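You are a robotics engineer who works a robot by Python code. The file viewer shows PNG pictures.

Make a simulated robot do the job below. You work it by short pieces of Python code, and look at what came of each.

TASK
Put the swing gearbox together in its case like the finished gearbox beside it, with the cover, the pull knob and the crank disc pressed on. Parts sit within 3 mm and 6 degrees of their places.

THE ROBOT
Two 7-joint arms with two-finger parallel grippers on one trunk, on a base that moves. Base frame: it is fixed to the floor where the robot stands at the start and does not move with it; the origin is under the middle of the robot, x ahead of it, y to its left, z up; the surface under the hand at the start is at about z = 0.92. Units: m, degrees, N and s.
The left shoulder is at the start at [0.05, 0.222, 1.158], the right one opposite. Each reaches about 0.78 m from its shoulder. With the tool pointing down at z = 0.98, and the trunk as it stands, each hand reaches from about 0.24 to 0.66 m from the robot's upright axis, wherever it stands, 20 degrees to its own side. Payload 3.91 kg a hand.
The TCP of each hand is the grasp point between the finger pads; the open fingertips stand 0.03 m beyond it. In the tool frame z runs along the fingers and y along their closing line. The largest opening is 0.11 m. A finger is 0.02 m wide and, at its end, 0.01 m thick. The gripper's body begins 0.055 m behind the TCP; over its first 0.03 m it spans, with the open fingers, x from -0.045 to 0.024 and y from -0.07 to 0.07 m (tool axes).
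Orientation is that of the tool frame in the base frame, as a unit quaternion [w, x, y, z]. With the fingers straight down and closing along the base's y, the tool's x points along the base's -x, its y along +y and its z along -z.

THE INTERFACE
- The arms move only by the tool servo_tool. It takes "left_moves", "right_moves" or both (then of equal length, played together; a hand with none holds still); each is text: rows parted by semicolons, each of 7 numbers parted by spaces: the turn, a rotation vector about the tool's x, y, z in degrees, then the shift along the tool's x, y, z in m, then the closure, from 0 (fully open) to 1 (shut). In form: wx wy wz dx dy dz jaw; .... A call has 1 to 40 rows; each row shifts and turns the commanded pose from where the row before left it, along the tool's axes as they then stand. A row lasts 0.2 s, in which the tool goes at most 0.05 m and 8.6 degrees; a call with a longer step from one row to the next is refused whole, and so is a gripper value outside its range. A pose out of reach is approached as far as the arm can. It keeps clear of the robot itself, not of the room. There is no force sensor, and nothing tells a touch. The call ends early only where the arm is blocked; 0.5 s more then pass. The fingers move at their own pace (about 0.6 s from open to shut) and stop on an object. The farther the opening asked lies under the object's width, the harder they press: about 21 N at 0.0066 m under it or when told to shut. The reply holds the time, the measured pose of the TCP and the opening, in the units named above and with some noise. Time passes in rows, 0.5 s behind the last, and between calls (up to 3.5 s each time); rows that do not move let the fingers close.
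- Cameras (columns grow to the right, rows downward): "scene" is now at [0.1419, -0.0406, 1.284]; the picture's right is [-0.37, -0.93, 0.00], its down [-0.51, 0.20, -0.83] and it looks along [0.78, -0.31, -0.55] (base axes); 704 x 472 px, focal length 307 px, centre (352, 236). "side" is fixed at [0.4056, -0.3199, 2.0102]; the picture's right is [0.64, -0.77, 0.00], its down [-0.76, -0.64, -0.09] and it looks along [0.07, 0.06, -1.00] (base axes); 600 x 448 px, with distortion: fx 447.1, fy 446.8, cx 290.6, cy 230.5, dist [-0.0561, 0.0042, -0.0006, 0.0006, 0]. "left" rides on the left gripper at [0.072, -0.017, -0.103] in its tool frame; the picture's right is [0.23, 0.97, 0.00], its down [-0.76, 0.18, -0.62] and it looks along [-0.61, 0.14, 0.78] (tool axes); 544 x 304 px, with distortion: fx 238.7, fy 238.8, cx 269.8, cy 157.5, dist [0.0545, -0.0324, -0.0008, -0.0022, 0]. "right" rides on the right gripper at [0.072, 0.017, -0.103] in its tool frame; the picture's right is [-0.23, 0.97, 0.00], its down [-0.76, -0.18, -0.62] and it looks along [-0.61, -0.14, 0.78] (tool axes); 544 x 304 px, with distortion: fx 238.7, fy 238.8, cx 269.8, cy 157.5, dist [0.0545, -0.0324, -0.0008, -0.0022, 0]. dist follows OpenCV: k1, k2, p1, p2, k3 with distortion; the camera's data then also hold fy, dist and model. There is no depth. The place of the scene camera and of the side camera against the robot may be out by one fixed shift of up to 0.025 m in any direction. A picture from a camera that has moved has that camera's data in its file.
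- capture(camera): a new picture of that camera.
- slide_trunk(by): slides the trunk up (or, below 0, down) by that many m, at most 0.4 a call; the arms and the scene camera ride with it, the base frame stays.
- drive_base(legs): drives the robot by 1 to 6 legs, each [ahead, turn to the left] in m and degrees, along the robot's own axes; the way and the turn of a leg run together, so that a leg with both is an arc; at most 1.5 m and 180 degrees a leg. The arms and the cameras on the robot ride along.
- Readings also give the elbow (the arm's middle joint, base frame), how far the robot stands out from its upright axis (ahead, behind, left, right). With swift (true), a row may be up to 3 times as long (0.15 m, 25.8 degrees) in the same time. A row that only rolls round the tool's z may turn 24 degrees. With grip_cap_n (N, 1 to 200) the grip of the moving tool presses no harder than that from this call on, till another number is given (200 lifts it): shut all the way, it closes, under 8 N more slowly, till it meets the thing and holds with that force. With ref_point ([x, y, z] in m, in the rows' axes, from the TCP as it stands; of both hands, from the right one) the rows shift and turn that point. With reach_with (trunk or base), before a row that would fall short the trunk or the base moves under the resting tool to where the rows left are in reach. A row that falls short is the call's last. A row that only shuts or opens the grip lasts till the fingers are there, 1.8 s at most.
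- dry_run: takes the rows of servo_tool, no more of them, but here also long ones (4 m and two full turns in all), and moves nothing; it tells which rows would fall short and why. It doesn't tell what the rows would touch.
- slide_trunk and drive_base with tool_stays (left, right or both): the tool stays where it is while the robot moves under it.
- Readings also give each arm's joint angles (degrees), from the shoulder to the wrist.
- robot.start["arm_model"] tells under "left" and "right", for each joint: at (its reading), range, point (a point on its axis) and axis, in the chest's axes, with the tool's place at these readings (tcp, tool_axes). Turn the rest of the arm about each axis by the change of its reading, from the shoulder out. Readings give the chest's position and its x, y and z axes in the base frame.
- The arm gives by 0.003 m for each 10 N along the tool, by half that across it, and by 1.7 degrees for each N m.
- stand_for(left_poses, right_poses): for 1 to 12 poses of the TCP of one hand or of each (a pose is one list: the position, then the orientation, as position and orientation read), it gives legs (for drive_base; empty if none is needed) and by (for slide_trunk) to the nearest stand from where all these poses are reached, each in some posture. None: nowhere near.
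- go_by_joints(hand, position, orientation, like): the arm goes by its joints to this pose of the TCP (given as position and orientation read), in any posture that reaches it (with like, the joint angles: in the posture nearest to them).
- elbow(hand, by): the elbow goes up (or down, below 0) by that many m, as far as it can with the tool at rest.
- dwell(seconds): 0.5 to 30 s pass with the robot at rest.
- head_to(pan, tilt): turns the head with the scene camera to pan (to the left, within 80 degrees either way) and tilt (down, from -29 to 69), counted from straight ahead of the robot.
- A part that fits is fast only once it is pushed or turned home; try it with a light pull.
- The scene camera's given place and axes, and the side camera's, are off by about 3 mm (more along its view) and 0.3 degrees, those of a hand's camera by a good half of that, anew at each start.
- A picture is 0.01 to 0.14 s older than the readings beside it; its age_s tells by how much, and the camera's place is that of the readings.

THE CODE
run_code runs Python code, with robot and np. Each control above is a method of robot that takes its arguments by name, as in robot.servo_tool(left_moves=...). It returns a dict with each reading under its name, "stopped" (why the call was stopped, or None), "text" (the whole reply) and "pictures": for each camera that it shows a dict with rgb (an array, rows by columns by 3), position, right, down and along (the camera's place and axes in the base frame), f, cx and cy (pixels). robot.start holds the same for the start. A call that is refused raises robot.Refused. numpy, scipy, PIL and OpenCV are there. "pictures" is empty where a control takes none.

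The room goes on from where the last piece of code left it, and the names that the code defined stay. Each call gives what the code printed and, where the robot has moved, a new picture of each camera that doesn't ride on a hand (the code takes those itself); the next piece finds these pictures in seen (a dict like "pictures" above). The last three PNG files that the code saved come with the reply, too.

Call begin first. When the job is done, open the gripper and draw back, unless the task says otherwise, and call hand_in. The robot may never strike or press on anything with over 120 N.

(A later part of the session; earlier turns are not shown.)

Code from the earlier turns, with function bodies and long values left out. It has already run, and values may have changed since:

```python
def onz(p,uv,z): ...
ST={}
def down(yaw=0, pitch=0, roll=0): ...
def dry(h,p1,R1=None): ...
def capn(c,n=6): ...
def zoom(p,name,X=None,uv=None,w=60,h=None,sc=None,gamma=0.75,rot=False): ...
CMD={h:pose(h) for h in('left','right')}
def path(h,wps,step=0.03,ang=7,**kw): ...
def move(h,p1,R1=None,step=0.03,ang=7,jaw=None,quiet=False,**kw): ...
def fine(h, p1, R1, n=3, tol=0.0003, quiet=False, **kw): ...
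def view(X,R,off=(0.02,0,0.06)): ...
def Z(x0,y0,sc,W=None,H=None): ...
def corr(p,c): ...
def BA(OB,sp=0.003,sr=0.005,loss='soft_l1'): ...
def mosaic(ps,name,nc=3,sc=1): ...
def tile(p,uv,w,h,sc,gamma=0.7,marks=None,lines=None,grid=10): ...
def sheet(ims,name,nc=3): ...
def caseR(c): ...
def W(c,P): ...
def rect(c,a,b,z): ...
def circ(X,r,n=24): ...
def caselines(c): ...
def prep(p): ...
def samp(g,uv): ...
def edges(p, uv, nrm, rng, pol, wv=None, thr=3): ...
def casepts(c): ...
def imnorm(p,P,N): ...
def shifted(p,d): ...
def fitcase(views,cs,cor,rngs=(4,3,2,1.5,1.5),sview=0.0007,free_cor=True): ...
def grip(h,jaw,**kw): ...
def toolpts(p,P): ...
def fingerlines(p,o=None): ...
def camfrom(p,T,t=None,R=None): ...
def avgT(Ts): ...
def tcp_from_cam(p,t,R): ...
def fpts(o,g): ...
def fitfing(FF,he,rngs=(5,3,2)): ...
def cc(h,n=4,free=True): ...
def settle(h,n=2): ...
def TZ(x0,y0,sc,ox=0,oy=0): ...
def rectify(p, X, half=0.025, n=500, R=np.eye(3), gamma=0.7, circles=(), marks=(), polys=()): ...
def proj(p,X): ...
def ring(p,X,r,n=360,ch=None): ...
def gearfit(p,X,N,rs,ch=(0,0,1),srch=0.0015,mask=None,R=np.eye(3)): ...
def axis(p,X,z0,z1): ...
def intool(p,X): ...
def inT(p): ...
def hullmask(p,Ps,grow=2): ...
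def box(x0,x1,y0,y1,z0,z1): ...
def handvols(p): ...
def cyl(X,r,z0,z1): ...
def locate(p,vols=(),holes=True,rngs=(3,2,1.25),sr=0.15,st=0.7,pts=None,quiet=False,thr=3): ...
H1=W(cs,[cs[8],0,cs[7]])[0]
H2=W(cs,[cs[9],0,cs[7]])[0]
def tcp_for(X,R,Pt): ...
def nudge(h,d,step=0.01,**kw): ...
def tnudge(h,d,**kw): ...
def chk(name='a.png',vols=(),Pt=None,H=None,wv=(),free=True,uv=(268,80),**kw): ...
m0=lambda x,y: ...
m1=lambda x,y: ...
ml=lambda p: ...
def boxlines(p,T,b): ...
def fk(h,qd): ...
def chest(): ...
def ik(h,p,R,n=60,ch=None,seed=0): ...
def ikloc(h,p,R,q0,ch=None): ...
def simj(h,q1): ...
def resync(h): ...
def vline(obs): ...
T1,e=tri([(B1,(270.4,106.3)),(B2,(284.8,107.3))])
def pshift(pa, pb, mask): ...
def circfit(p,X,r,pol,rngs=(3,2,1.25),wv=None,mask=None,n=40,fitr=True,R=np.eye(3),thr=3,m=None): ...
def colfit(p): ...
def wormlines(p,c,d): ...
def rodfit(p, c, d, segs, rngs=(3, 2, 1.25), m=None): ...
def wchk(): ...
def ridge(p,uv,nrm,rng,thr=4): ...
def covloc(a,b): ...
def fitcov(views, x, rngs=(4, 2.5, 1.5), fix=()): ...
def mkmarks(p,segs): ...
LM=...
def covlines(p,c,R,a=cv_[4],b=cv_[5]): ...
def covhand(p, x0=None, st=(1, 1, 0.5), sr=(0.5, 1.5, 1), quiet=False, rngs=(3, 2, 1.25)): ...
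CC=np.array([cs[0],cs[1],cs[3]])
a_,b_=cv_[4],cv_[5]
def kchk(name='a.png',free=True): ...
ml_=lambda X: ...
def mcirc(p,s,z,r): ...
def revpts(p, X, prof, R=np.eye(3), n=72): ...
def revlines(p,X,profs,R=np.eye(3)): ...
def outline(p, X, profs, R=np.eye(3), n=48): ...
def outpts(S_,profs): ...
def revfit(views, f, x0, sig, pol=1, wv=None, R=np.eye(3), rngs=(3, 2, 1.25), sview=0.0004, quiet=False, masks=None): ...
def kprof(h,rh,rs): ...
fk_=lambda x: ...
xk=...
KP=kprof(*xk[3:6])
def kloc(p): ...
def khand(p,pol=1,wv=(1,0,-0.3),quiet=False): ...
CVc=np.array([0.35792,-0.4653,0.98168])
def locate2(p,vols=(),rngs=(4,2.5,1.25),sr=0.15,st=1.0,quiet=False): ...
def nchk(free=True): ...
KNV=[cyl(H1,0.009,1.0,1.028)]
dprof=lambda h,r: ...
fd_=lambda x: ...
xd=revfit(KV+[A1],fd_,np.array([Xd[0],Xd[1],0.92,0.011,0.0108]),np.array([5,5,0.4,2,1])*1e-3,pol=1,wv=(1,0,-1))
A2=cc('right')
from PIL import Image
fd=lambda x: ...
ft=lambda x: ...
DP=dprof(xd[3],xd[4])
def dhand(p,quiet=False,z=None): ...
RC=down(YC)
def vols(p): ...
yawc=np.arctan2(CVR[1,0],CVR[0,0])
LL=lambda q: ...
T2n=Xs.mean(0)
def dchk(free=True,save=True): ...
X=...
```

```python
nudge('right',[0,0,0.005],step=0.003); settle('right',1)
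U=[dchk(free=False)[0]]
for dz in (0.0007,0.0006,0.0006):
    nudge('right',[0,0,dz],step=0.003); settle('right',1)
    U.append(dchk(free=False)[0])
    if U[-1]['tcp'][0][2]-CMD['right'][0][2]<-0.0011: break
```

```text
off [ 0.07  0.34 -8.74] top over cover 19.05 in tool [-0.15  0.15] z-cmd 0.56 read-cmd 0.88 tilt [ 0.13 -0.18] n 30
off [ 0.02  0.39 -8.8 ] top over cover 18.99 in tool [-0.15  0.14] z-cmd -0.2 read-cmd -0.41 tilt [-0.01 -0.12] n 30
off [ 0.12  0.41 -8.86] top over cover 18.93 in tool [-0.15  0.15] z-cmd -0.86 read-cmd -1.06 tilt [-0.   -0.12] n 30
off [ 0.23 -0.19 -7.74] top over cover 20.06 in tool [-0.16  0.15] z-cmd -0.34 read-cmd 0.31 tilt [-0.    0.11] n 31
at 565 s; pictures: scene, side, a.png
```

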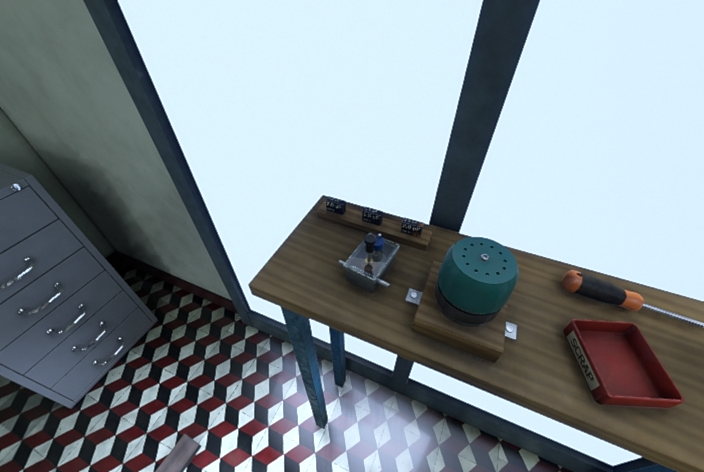

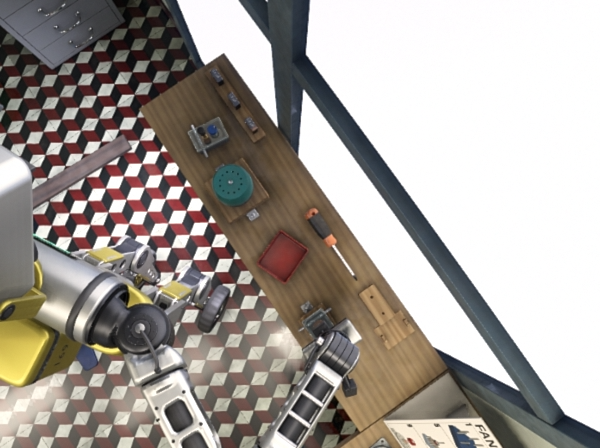

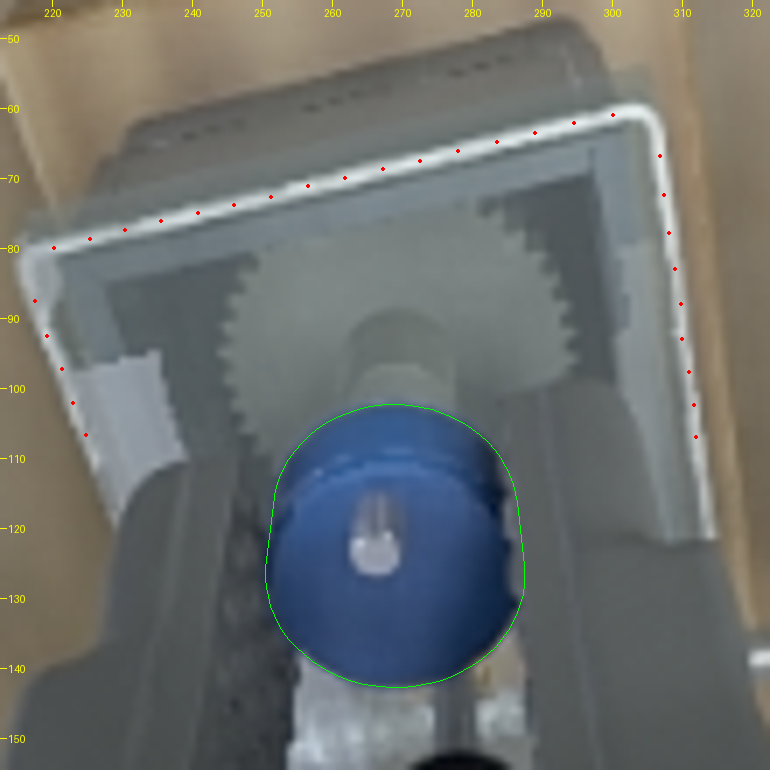

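```python
yy,xx=np.mgrid[:304,:544]
rr=np.hypot(xx-269.5,(yy-95)/0.97)
mg=((rr>20)&(rr<28)&(yy>80)&(yy<98))|((rr<11)&(yy<100)&(yy>85))
mh=(rr<11)&(yy<100)&(yy>85)
mc=((xx>296)&(xx<312)&(yy>55)&(yy<72))|((xx>212)&(xx<230)&(yy>75)&(yy<90))
for u in U[1:]:
    print('gear',pshift(U[0],u,mg),'hub',pshift(U[0],u,mh),'cover',pshift(U[0],u,mc))
    G=np.r_[T2n[:2],0.963]; print(' predicted if the gear stays',(proj(u,G[None])-proj(U[0],G[None])).round(2), 'if it rides', (proj(u,G[None]+[0,0,u['tcp'][0][2]-U[0]['tcp'][0][2]])-proj(U[0],G[None])).round(2))
```

```text
gear (array([0.04, 0.  ]), np.float64(1.0)) hub (array([ 0.08, -0.04]), np.float64(0.99)) cover (array([-0.14, -0.03]), np.float64(0.99))
 predicted if the gear stays [[-0.19  0.02]] if it rides [[-0.19 -0.02]]
gear (array([ 0.04, -0.01]), np.float64(1.0)) hub (array([ 0.08, -0.03]), np.float64(0.99)) cover (array([-0.06, -0.08]), np.float64(0.99))
 predicted if the gear stays [[-0.09 -0.03]] if it rides [[-0.09 -0.1 ]]
gear (array([0.2 , 0.12]), np.float64(0.99)) hub (array([0.16, 0.08]), np.float64(0.99)) cover (array([0.46, 0.12]), np.float64(0.96))
 predicted if the gear stays [[ 0.38 -0.22]] if it rides [[0.39 0.4 ]]
at 565 s; pictures: none, as the robot has not moved
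```

```python
def gtest(u):
    G=np.r_[T2n[:2],0.963]
    print('   gear',pshift(U[0],u,mg)[0],'hub',pshift(U[0],u,mh)[0],'cover',pshift(U[0],u,mc)[0],'stays',(proj(u,G[None])-proj(U[0],G[None])).round(2), 'rides', (proj(u,G[None]+[0,0,u['tcp'][0][2]-U[0]['tcp'][0][2]])-proj(U[0],G[None])).round(2))
for dz in (0.0005,0.0005,0.0005):
    nudge('right',[0,0,dz],step=0.003); settle('right',1)
    U.append(dchk(free=False)[0]); gtest(U[-1])
    if U[-1]['tcp'][0][2]-CMD['right'][0][2]<-0.0011: break
```

```text
off [ 0.22 -0.24 -7.61] top over cover 20.19 in tool [-0.17  0.15] z-cmd -0.71 read-cmd -0.15 tilt [-0.01  0.02] n 31
   gear [0.22 0.16] hub [0.17 0.16] cover [0.47 0.14] stays [[ 0.43 -0.18]] rides [[0.43 0.52]]
off [ 0.23 -0.06 -6.97] top over cover 20.83 in tool [-0.17  0.15] z-cmd -0.57 read-cmd -0.16 tilt [-0.07 -0.04] n 31
   gear [0.21 0.13] hub [0.16 0.15] cover [ 0.28 -0.5 ] stays [[ 0.3  -0.74]] rides [[0.31 0.35]]
off [ 0.24 -0.07 -6.95] top over cover 20.84 in tool [-0.17  0.15] z-cmd -1.05 read-cmd -0.66 tilt [-0.07 -0.04] n 31
   gear [0.22 0.14] hub [0.18 0.16] cover [ 0.29 -0.51] stays [[ 0.31 -0.74]] rides [[0.32 0.35]]
at 568 s; pictures: scene, side, a.png
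```

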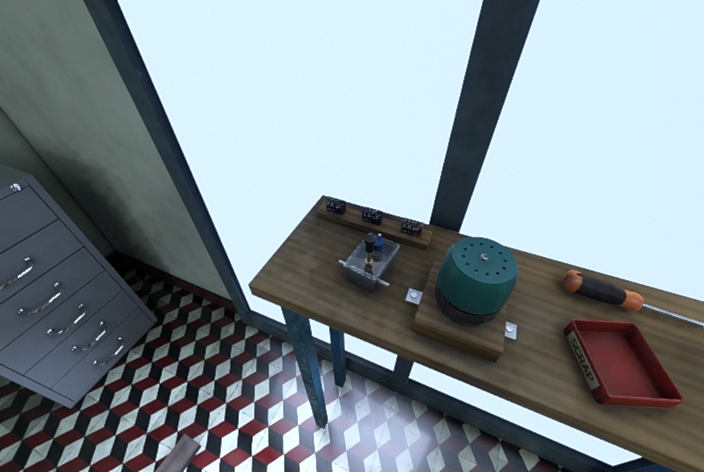

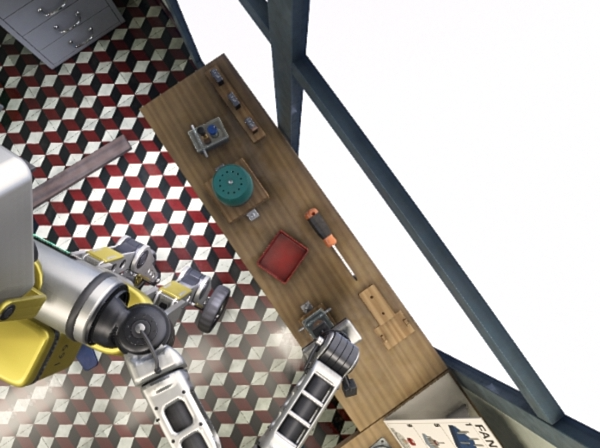

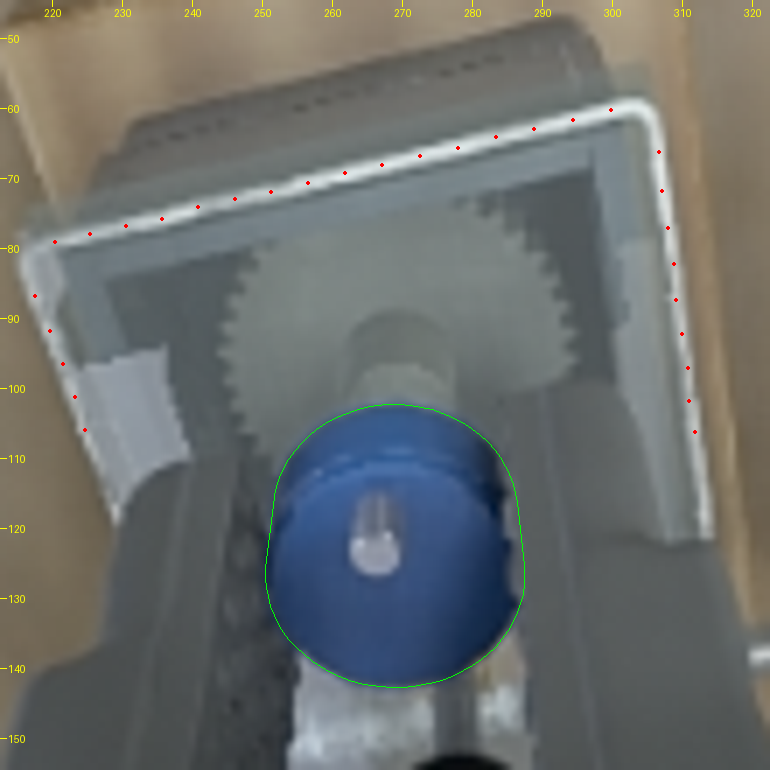

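```python
nudge('right',[0,0,-0.003],step=0.0015); settle('right',1); q,X,n_=dchk(free=False)
nudge('right',[0,0,-0.003],step=0.0015); settle('right',1); q,X,n_=dchk(free=False)
e=q['tcp'][0][2]-CMD['right'][0][2]
nudge('right',[0,0,e-0.0005],step=0.0015); settle('right',1); q,X,n_=dchk(free=False)
grip('right',0.72,grip_cap_n=200); settle('right',2)
F0=cc('right',6); tile(F0,(268,100),55,55,7)[0].save('a.png')
```

```text
off [ 0.23  0.04 -8.78] top over cover 19.01 in tool [-0.16  0.14] z-cmd 0.12 read-cmd 0.64 tilt [-0.03 -0.11] n 31
off [ 0.21  0.21 -8.95] top over cover 18.84 in tool [-0.17  0.15] z-cmd 2.95 read-cmd 3.09 tilt [ 0.14 -0.22] n 30
off [ 0.24 -0.11 -8.79] top over cover 19.0 in tool [-0.17  0.15] z-cmd 0.66 read-cmd 0.94 tilt [0.04 0.07] n 31
right opening 0.031
at 574 s; pictures: scene, side, a.png
```

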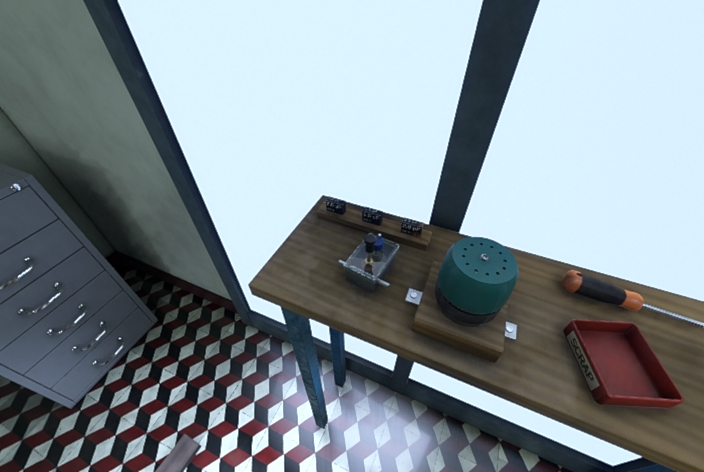

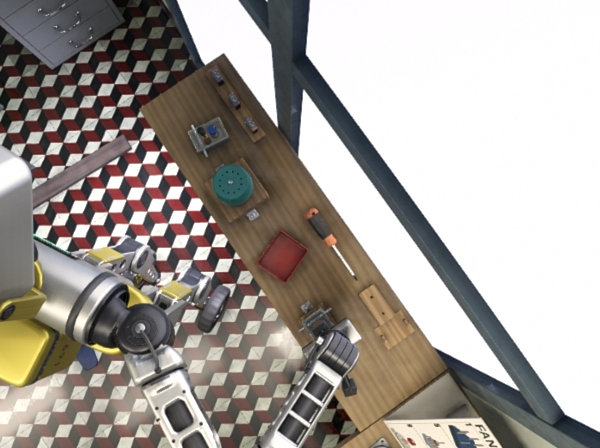

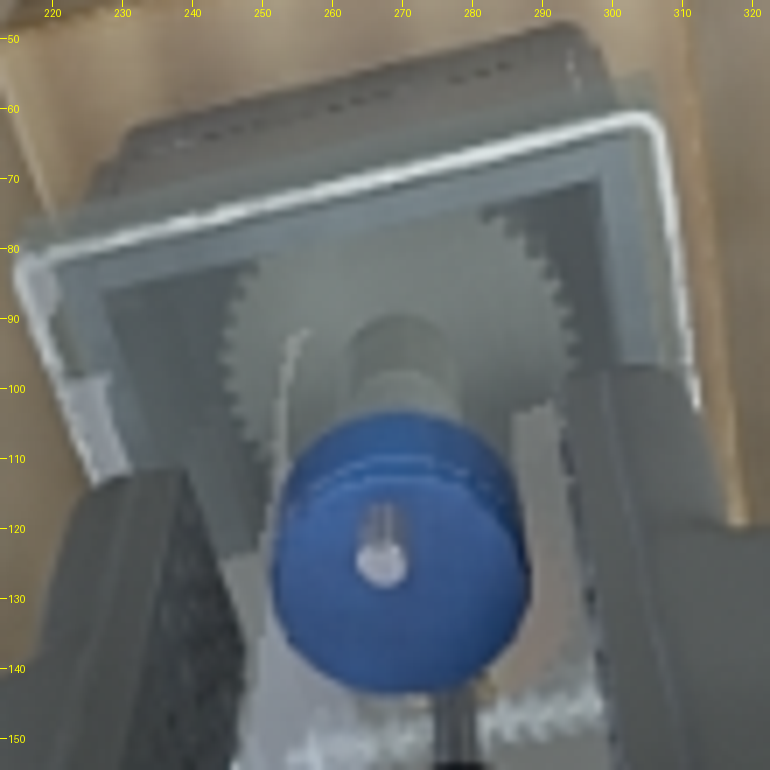

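```python
nudge('right',[0,0,0.05],step=0.01); grip('right',0.2)
Fs=[]
base=np.r_[T2n[:2],1.075]
DV=[cyl(T2n,0.012,0.988,1.01)]
for d in [(0,0),(-0.012,0.02),(-0.012,-0.02),(0.015,0)]:
    move('right',base+RC@np.array([d[0],d[1],0]),RC,step=0.012,quiet=True); settle('right',3)
    p=cc('right',6); q=locate(p,KNV+DV,pts=LM); Fs.append(q)
    xc,_=fitcov([q],np.r_[CVc,yawc,a_,b_],fix=(4,5)); print('  cover over rim',round((xc[2]-CC[2])*1000,2))
xc,Fq=fitcov(Fs,np.r_[CVc,yawc,a_,b_],fix=(4,5)); print('cover over rim',(xc[2]-CC[2])*1000)
tile(Fs[0],(270,100),70,70,6,gamma=0.8)[0].save('a.png')
```

```text
right opening 0.0884
locate: n 46 med 0.166 shift mm [-0.2179 -0.2456  0.078 ] rot [-0.0295  0.0152  0.0238]
cover [ 0.3578 -0.4653  0.9817] -105.29 [41.3481 27.2392] med 0.06 n 78
  cover over rim 2.41
locate: n 44 med 0.129 shift mm [-0.3051  0.1078  0.2604] rot [-0.0141  0.0161  0.0352]
cover [ 0.3577 -0.4652  0.9817] -105.29 [41.3481 27.2392] med 0.07 n 79
  cover over rim 2.4
locate: n 35 med 0.12 shift mm [ 0.0357 -0.4659  0.0234] rot [-0.0321 -0.0051  0.0489]
cover [ 0.358  -0.4652  0.9819] -105.3 [41.3481 27.2392] med 0.11 n 80
  cover over rim 2.57
locate: n 46 med 0.104 shift mm [-0.0951 -0.3651  0.0256] rot [-0.0335  0.0056  0.0137]
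cover [ 0.3578 -0.4652  0.9818] -105.27 [41.3481 27.2392] med 0.09 n 77
  cover over rim 2.44
cover [ 0.3578 -0.4652  0.9818] -105.29 [41.3481 27.2392] med 0.09 n 308
cover over rim 2.4561611078802725
at 583 s; pictures: scene, side, a.png
```

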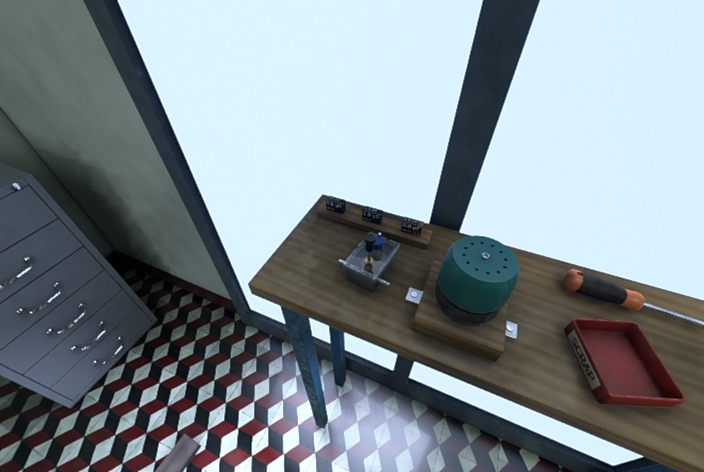

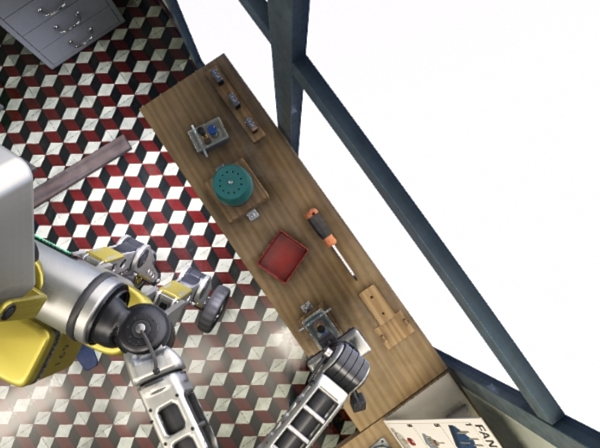

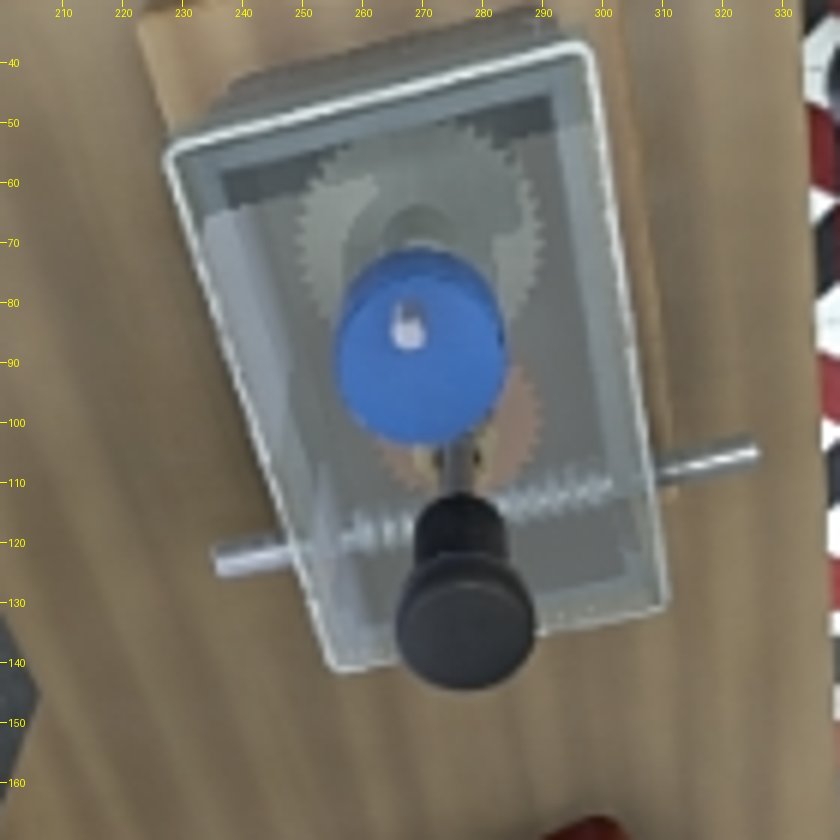

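```python
x=revfit(Fq,lambda x:(x[:3],DP),np.r_[T2n[:2],CVc[2]+0.019-xd[3]],np.array([2e-3,2e-3,3e-3]),pol=1,wv=(1,0,-1))
print('disc top over cover',(x[2]+xd[3]-xc[2])*1000,'off axis',(x[:2]-H2[:2])*1000)
x=revfit(Fq,lambda x:(x[:3],KP),np.r_[T1[:2],CVc[2]+0.0454-xk[3]],np.array([2e-3,2e-3,3e-3]),pol=1,wv=(1,1,1))
print('knob top over cover',(x[2]+xk[3]-xc[2])*1000,'off axis',(x[:2]-H1[:2])*1000)
move('right',np.r_[T2n[:2],1.11],RC,step=0.02)
move('right',np.r_[T2n[:2],1.11],down(-240),step=0.02)
move('right',np.r_[T2n[:2],1.11],down(-195.4),step=0.02)
```

```text
rev [ 354.51 -478.23  988.46] n 219 med 0.1
disc top over cover 17.55237987112068 off axis [0.4168 0.6758]
rev [ 360.46 -455.71 1002.43] n 268 med 0.09
knob top over cover 45.974261263112325 off axis [0.0657 0.2862]
right t=583.9 p=[ 0.3548 -0.4795  1.1097] open=0.0884 J=[70.8, 130.7, -68.2, 117.2, -75.8, 90.5, 108.0] err=[ 0.4588 -0.2945 -0.3   ] rot=[-0.16  0.02  0.26]
right t=585.7 p=[ 0.3545 -0.481   1.1098] open=0.0884 J=[76.0, 129.6, -70.1, 117.3, -78.0, 93.8, 63.3] err=[ 0.1588 -1.7945 -0.2   ] rot=[0.06 0.1  0.25]
right t=587.5 p=[ 0.3552 -0.4793  1.1087] open=0.0884 J=[78.4, 128.9, -71.0, 117.3, -79.1, 95.4, 19.1] err=[ 0.8588 -0.0945 -1.3   ] rot=[-0.11  0.02  0.34]
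at 587 s; pictures: scene, side
```

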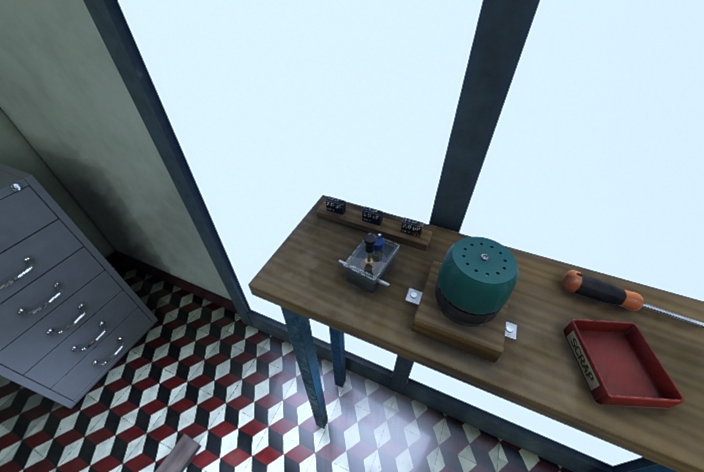

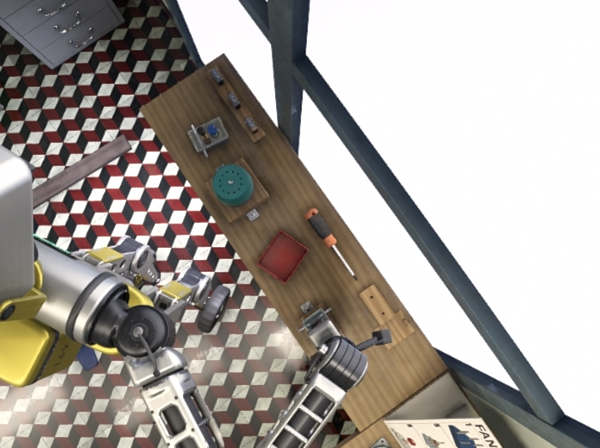

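```python
Gs=[]
for yaw,off in ((-195.4,0.035),(-105.4,0.02)):
    R=down(yaw); c=np.r_[CVc[:2],1.075]+R@np.array([off,0,0])
    move('right',np.r_[c[:2],1.10],R,step=0.02,quiet=True); move('right',c,R,step=0.015); settle('right',3)
    p=cc('right',6); Gs.append(locate2(p,KNV+DV))
    nudge('right',[0,0,0.025],step=0.02)
F2=[locate2(f,KNV+DV,quiet=True) for f in Fs]
x=revfit(F2+Gs,lambda x:(x[:3],DP),np.r_[T2n[:2],CVc[2]+0.019-xd[3]],np.array([2e-3,2e-3,3e-3]),pol=1,wv=(1,0,-1),masks=[hullmask(p,handvols(p)+([KNV[0]] if i==5 else []),1) for i,p in enumerate(F2+Gs)])
print('disc top over cover',(x[2]+xd[3]-CVc[2])*1000,'off axis',(x[:2]-H2[:2])*1000)
im=Image.new('RGB',(1440,720))
for i,g in enumerate(Gs): im.paste(tile(g,proj(g,CVc[None]+[0,0,0.005])[0],72,72,5,gamma=0.8,lines=revlines(g,x,DP))[0],(720*i,0))
im.save('a.png')
```

```text
right t=589.0 p=[ 0.3926 -0.4747  1.0742] open=0.0884 J=[76.4, 121.8, -75.8, 114.4, -82.5, 89.5, 22.6] err=[ 0.9367 -0.1055 -0.8   ] rot=[-0.11  0.02  0.23]
locate2: n 60 med 0.07 shift mm [-0.4824  0.0168  0.0167] rot [-0.016  -0.023  -0.0052]
right t=594.8 p=[ 0.3629 -0.4463  1.0738] open=0.0884 J=[82.6, 126.4, -78.5, 123.8, -83.4, 92.2, -62.8] err=[-0.3311 -0.2819 -1.2   ] rot=[-0.07  0.09 -0.13]
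locate2: n 70 med 0.127 shift mm [ 0.4244 -0.3725 -0.3638] rot [ 0.0218 -0.0211  0.0686]
rev [ 354.28 -478.77  989.42] n 307 med 0.14
disc top over cover 18.626992923138296 off axis [0.1867 0.1366]
at 597 s; pictures: scene, side, a.png
```

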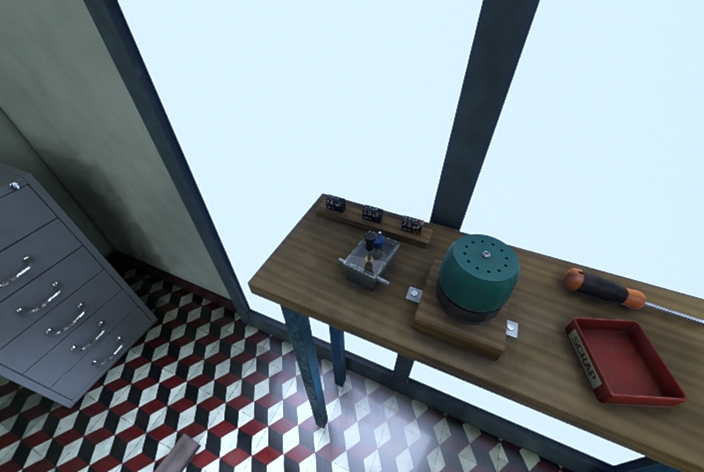

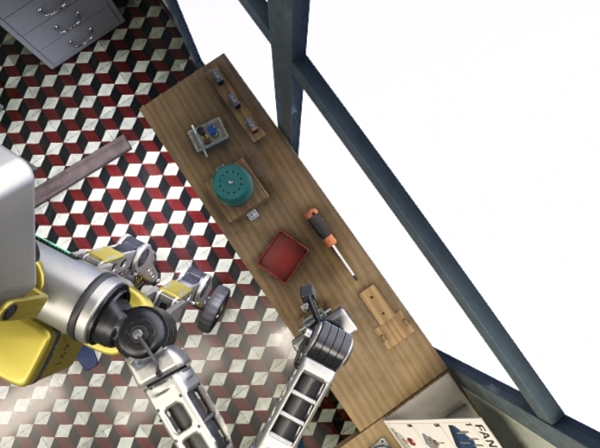

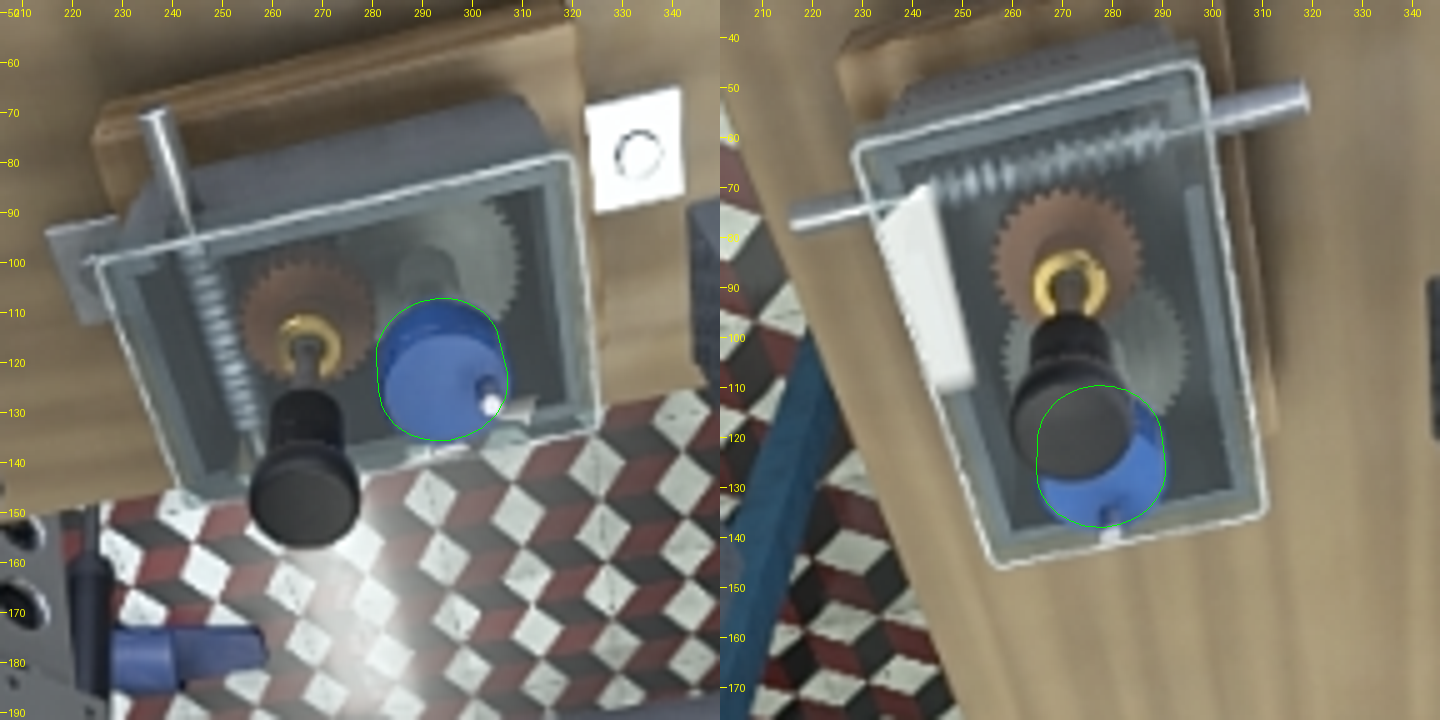

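```python
cr=[(11.5,48),(107,29),(167,156.5)]
C3=np.array([np.ravel(onz(A2,np.array(u),0.960)) for u in cr]); print(C3, np.linalg.norm(C3[0]-C3[1]), np.linalg.norm(C3[2]-C3[1]))
sM=C3[2]-C3[1]; am=np.degrees(np.arctan2(sM[1],sM[0])); cM=(C3[0]+C3[2])/2; print(am,cM)
move('right',np.array([0.40,-0.38,1.14]),down(-105),step=0.025)
move('right',np.array([0.50,-0.12,1.15]),down(-60),step=0.025,ang=6)
R=down(am); c=np.r_[cM[:2],1.14]+R@np.array([0.02,0,0])
print(c, dry('right',c,R))
```

```text
[[0.4901 0.0286 0.96  ]
 [0.5113 0.0811 0.96  ]
 [0.5874 0.044  0.96  ]] 0.05658855500087817 0.08464428968772769
-25.9858662386283 [0.5387 0.0363 0.96  ]
right t=598.2 p=[ 0.3982 -0.3803  1.1387] open=0.0884 J=[77.1, 113.3, -58.7, 125.4, -74.7, 102.6, -46.0] err=[-1.8 -0.3 -1.3] rot=[-0.25 -0.05  0.05]
right t=601.0 p=[ 0.4993 -0.1211  1.1488] open=0.0884 J=[96.6, 53.5, -74.8, 112.6, -78.1, 107.7, -44.7] err=[-0.7 -1.1 -1.2] rot=[-0.36  0.07 -0.  ]
[0.5208 0.045  1.14  ] every row is in reach
at 601 s; pictures: scene, side
```

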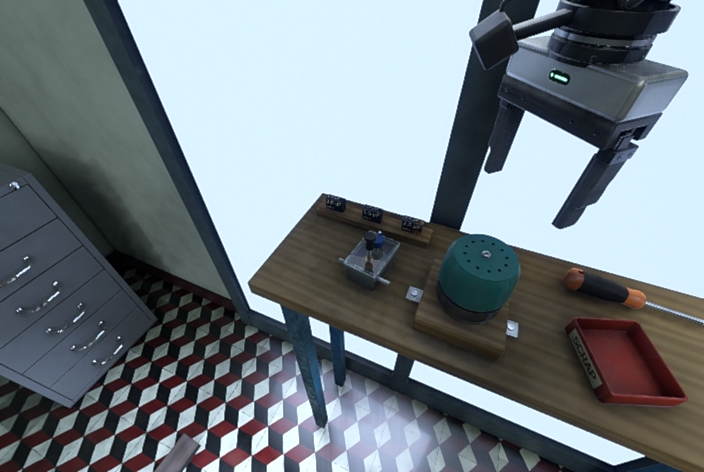

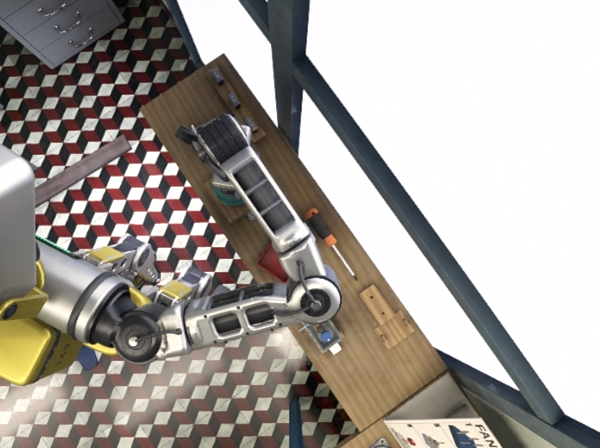

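```python
R=down(-24); c=np.r_[cM[:2],1.14]+R@np.array([0.02,0,0])
move('right',c,R,step=0.025,ang=6); move('right',np.r_[c[:2],1.055],R,step=0.015); settle('right',3)
M1=cc('right',6)
nudge('right',[0,0,0.09],step=0.02)
im=Image.new('RGB',(1440,720))
im.paste(tile(Gs[1],(268,100),72,72,5,gamma=0.8)[0],(0,0)); im.paste(tile(M1,(268,100),72,72,5,gamma=0.7)[0],(720,0)); im.save('a.png')
```

```text
right t=602.8 p=[0.5194 0.0436 1.1392] open=0.0884 J=[99.5, 23.1, -82.9, 90.4, -81.2, 100.9, -73.5] err=[-1.0681 -0.8102 -0.8   ] rot=[-0.22  0.05 -0.01]
right t=604.3 p=[0.5196 0.0446 1.0531] open=0.0884 J=[91.4, 24.5, -88.8, 94.1, -88.7, 91.9, -72.5] err=[-0.8681  0.1898 -1.9   ] rot=[-0.11  0.02 -0.01]
at 607 s; pictures: scene, side, a.png
```

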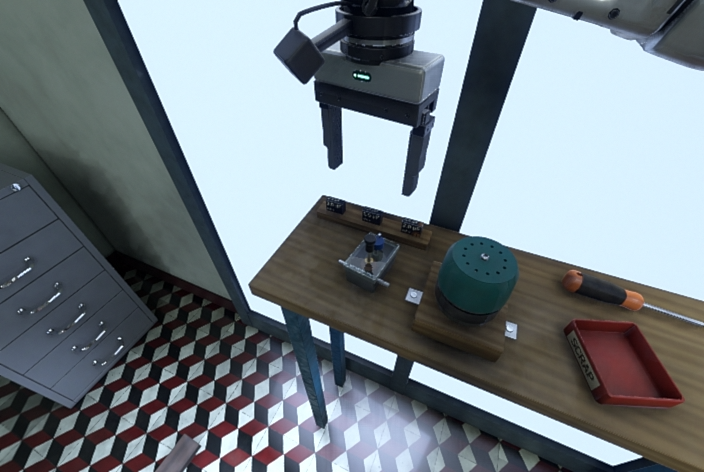

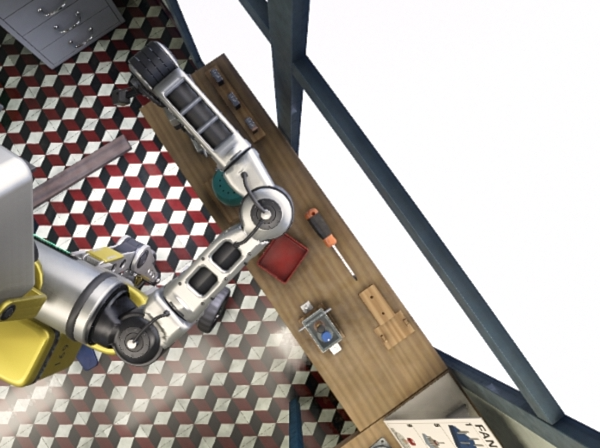

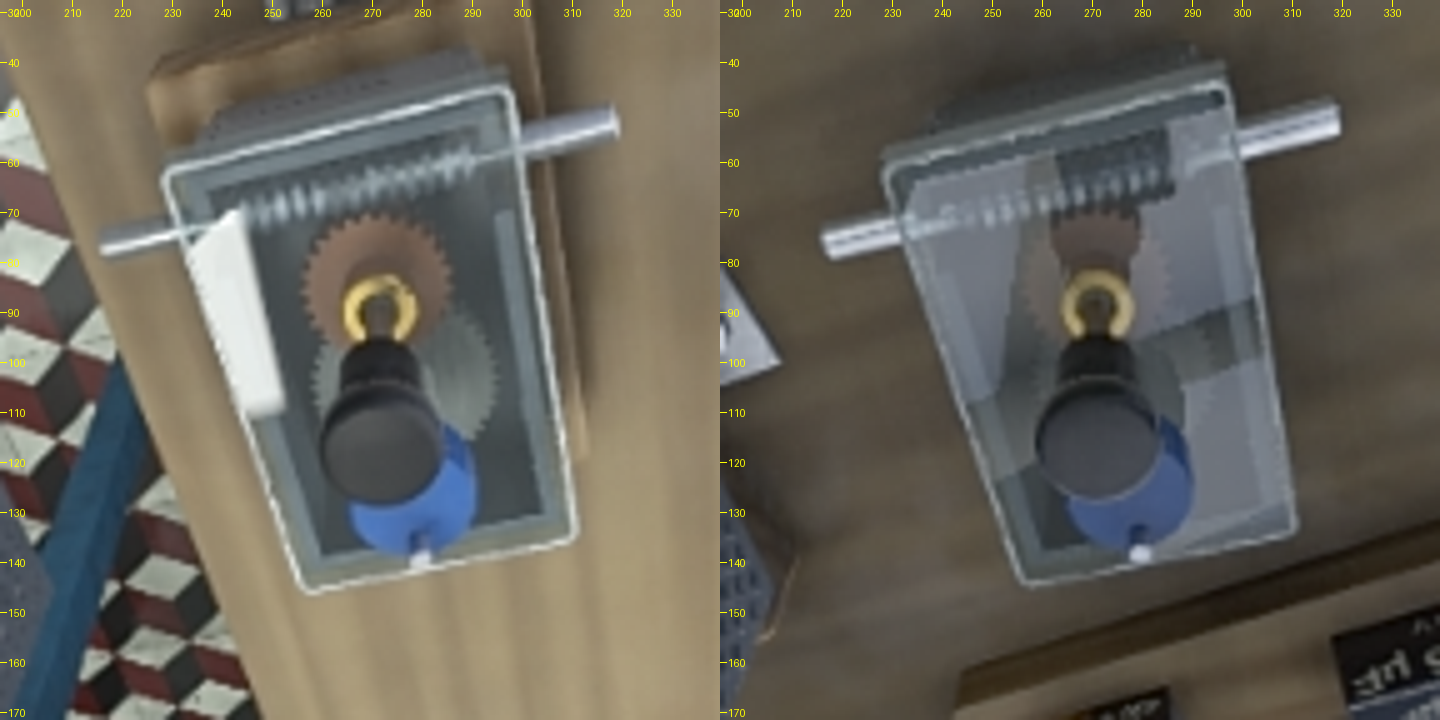

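```python
grip('right',0.0)
tgt=np.array([0.47,-0.12,1.19]); print(dry('right',tgt,down(-40)))
move('right',tgt,down(-40),step=0.025,ang=6); settle('right',3)
s=robot.capture(camera='side')['pictures']['side']['rgb']
Image.fromarray(s).crop((170,60,440,400)).resize((810,1020),Image.LANCZOS).save('a.png')
```

```text
right opening 0.1096
every row is in reach
right t=610.0 p=[ 0.4702 -0.1201  1.1901] open=0.1096 J=[110.2, 54.7, -82.2, 115.7, -68.4, 106.2, -61.1] err=[ 0.2 -0.1  0.1] rot=[ 0.07 -0.15 -0.13]
at 611 s; pictures: scene, side, a.png
```

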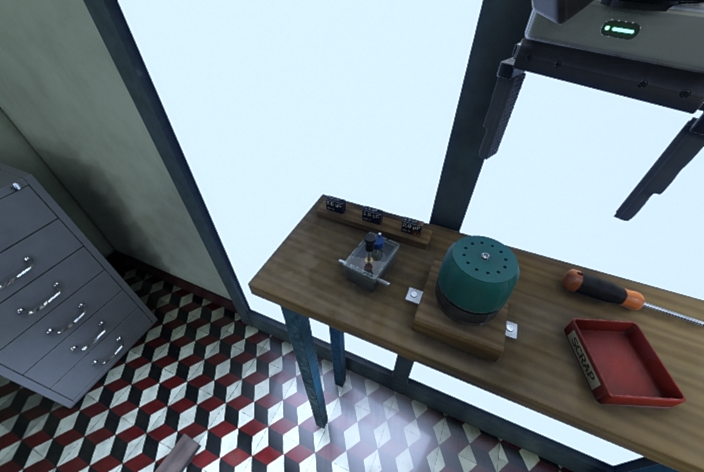

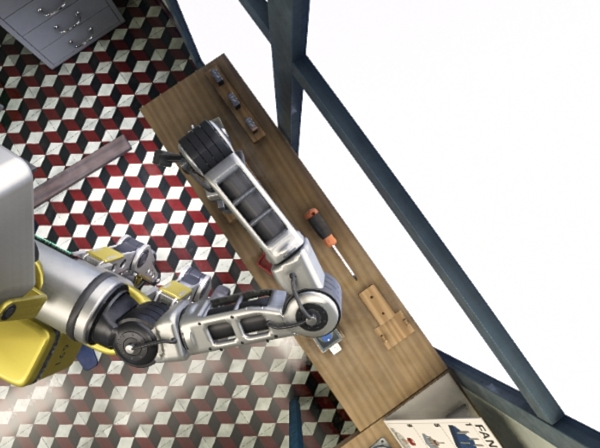

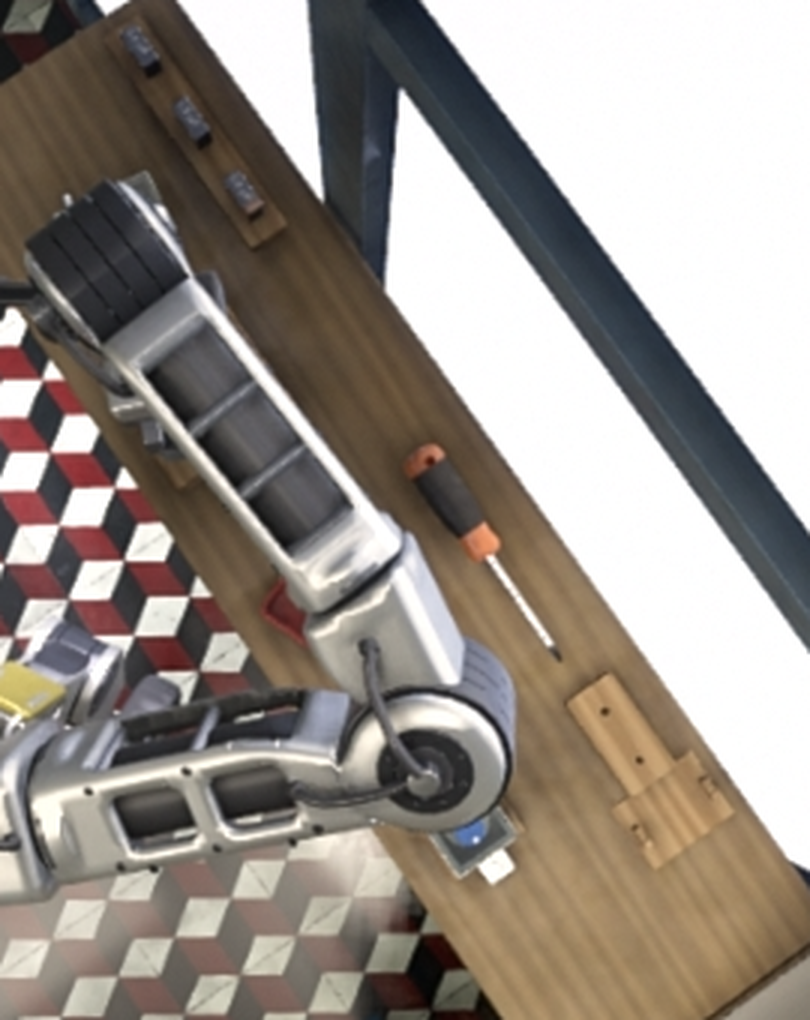

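Request:
hand_in()

```text
Handed in.
```

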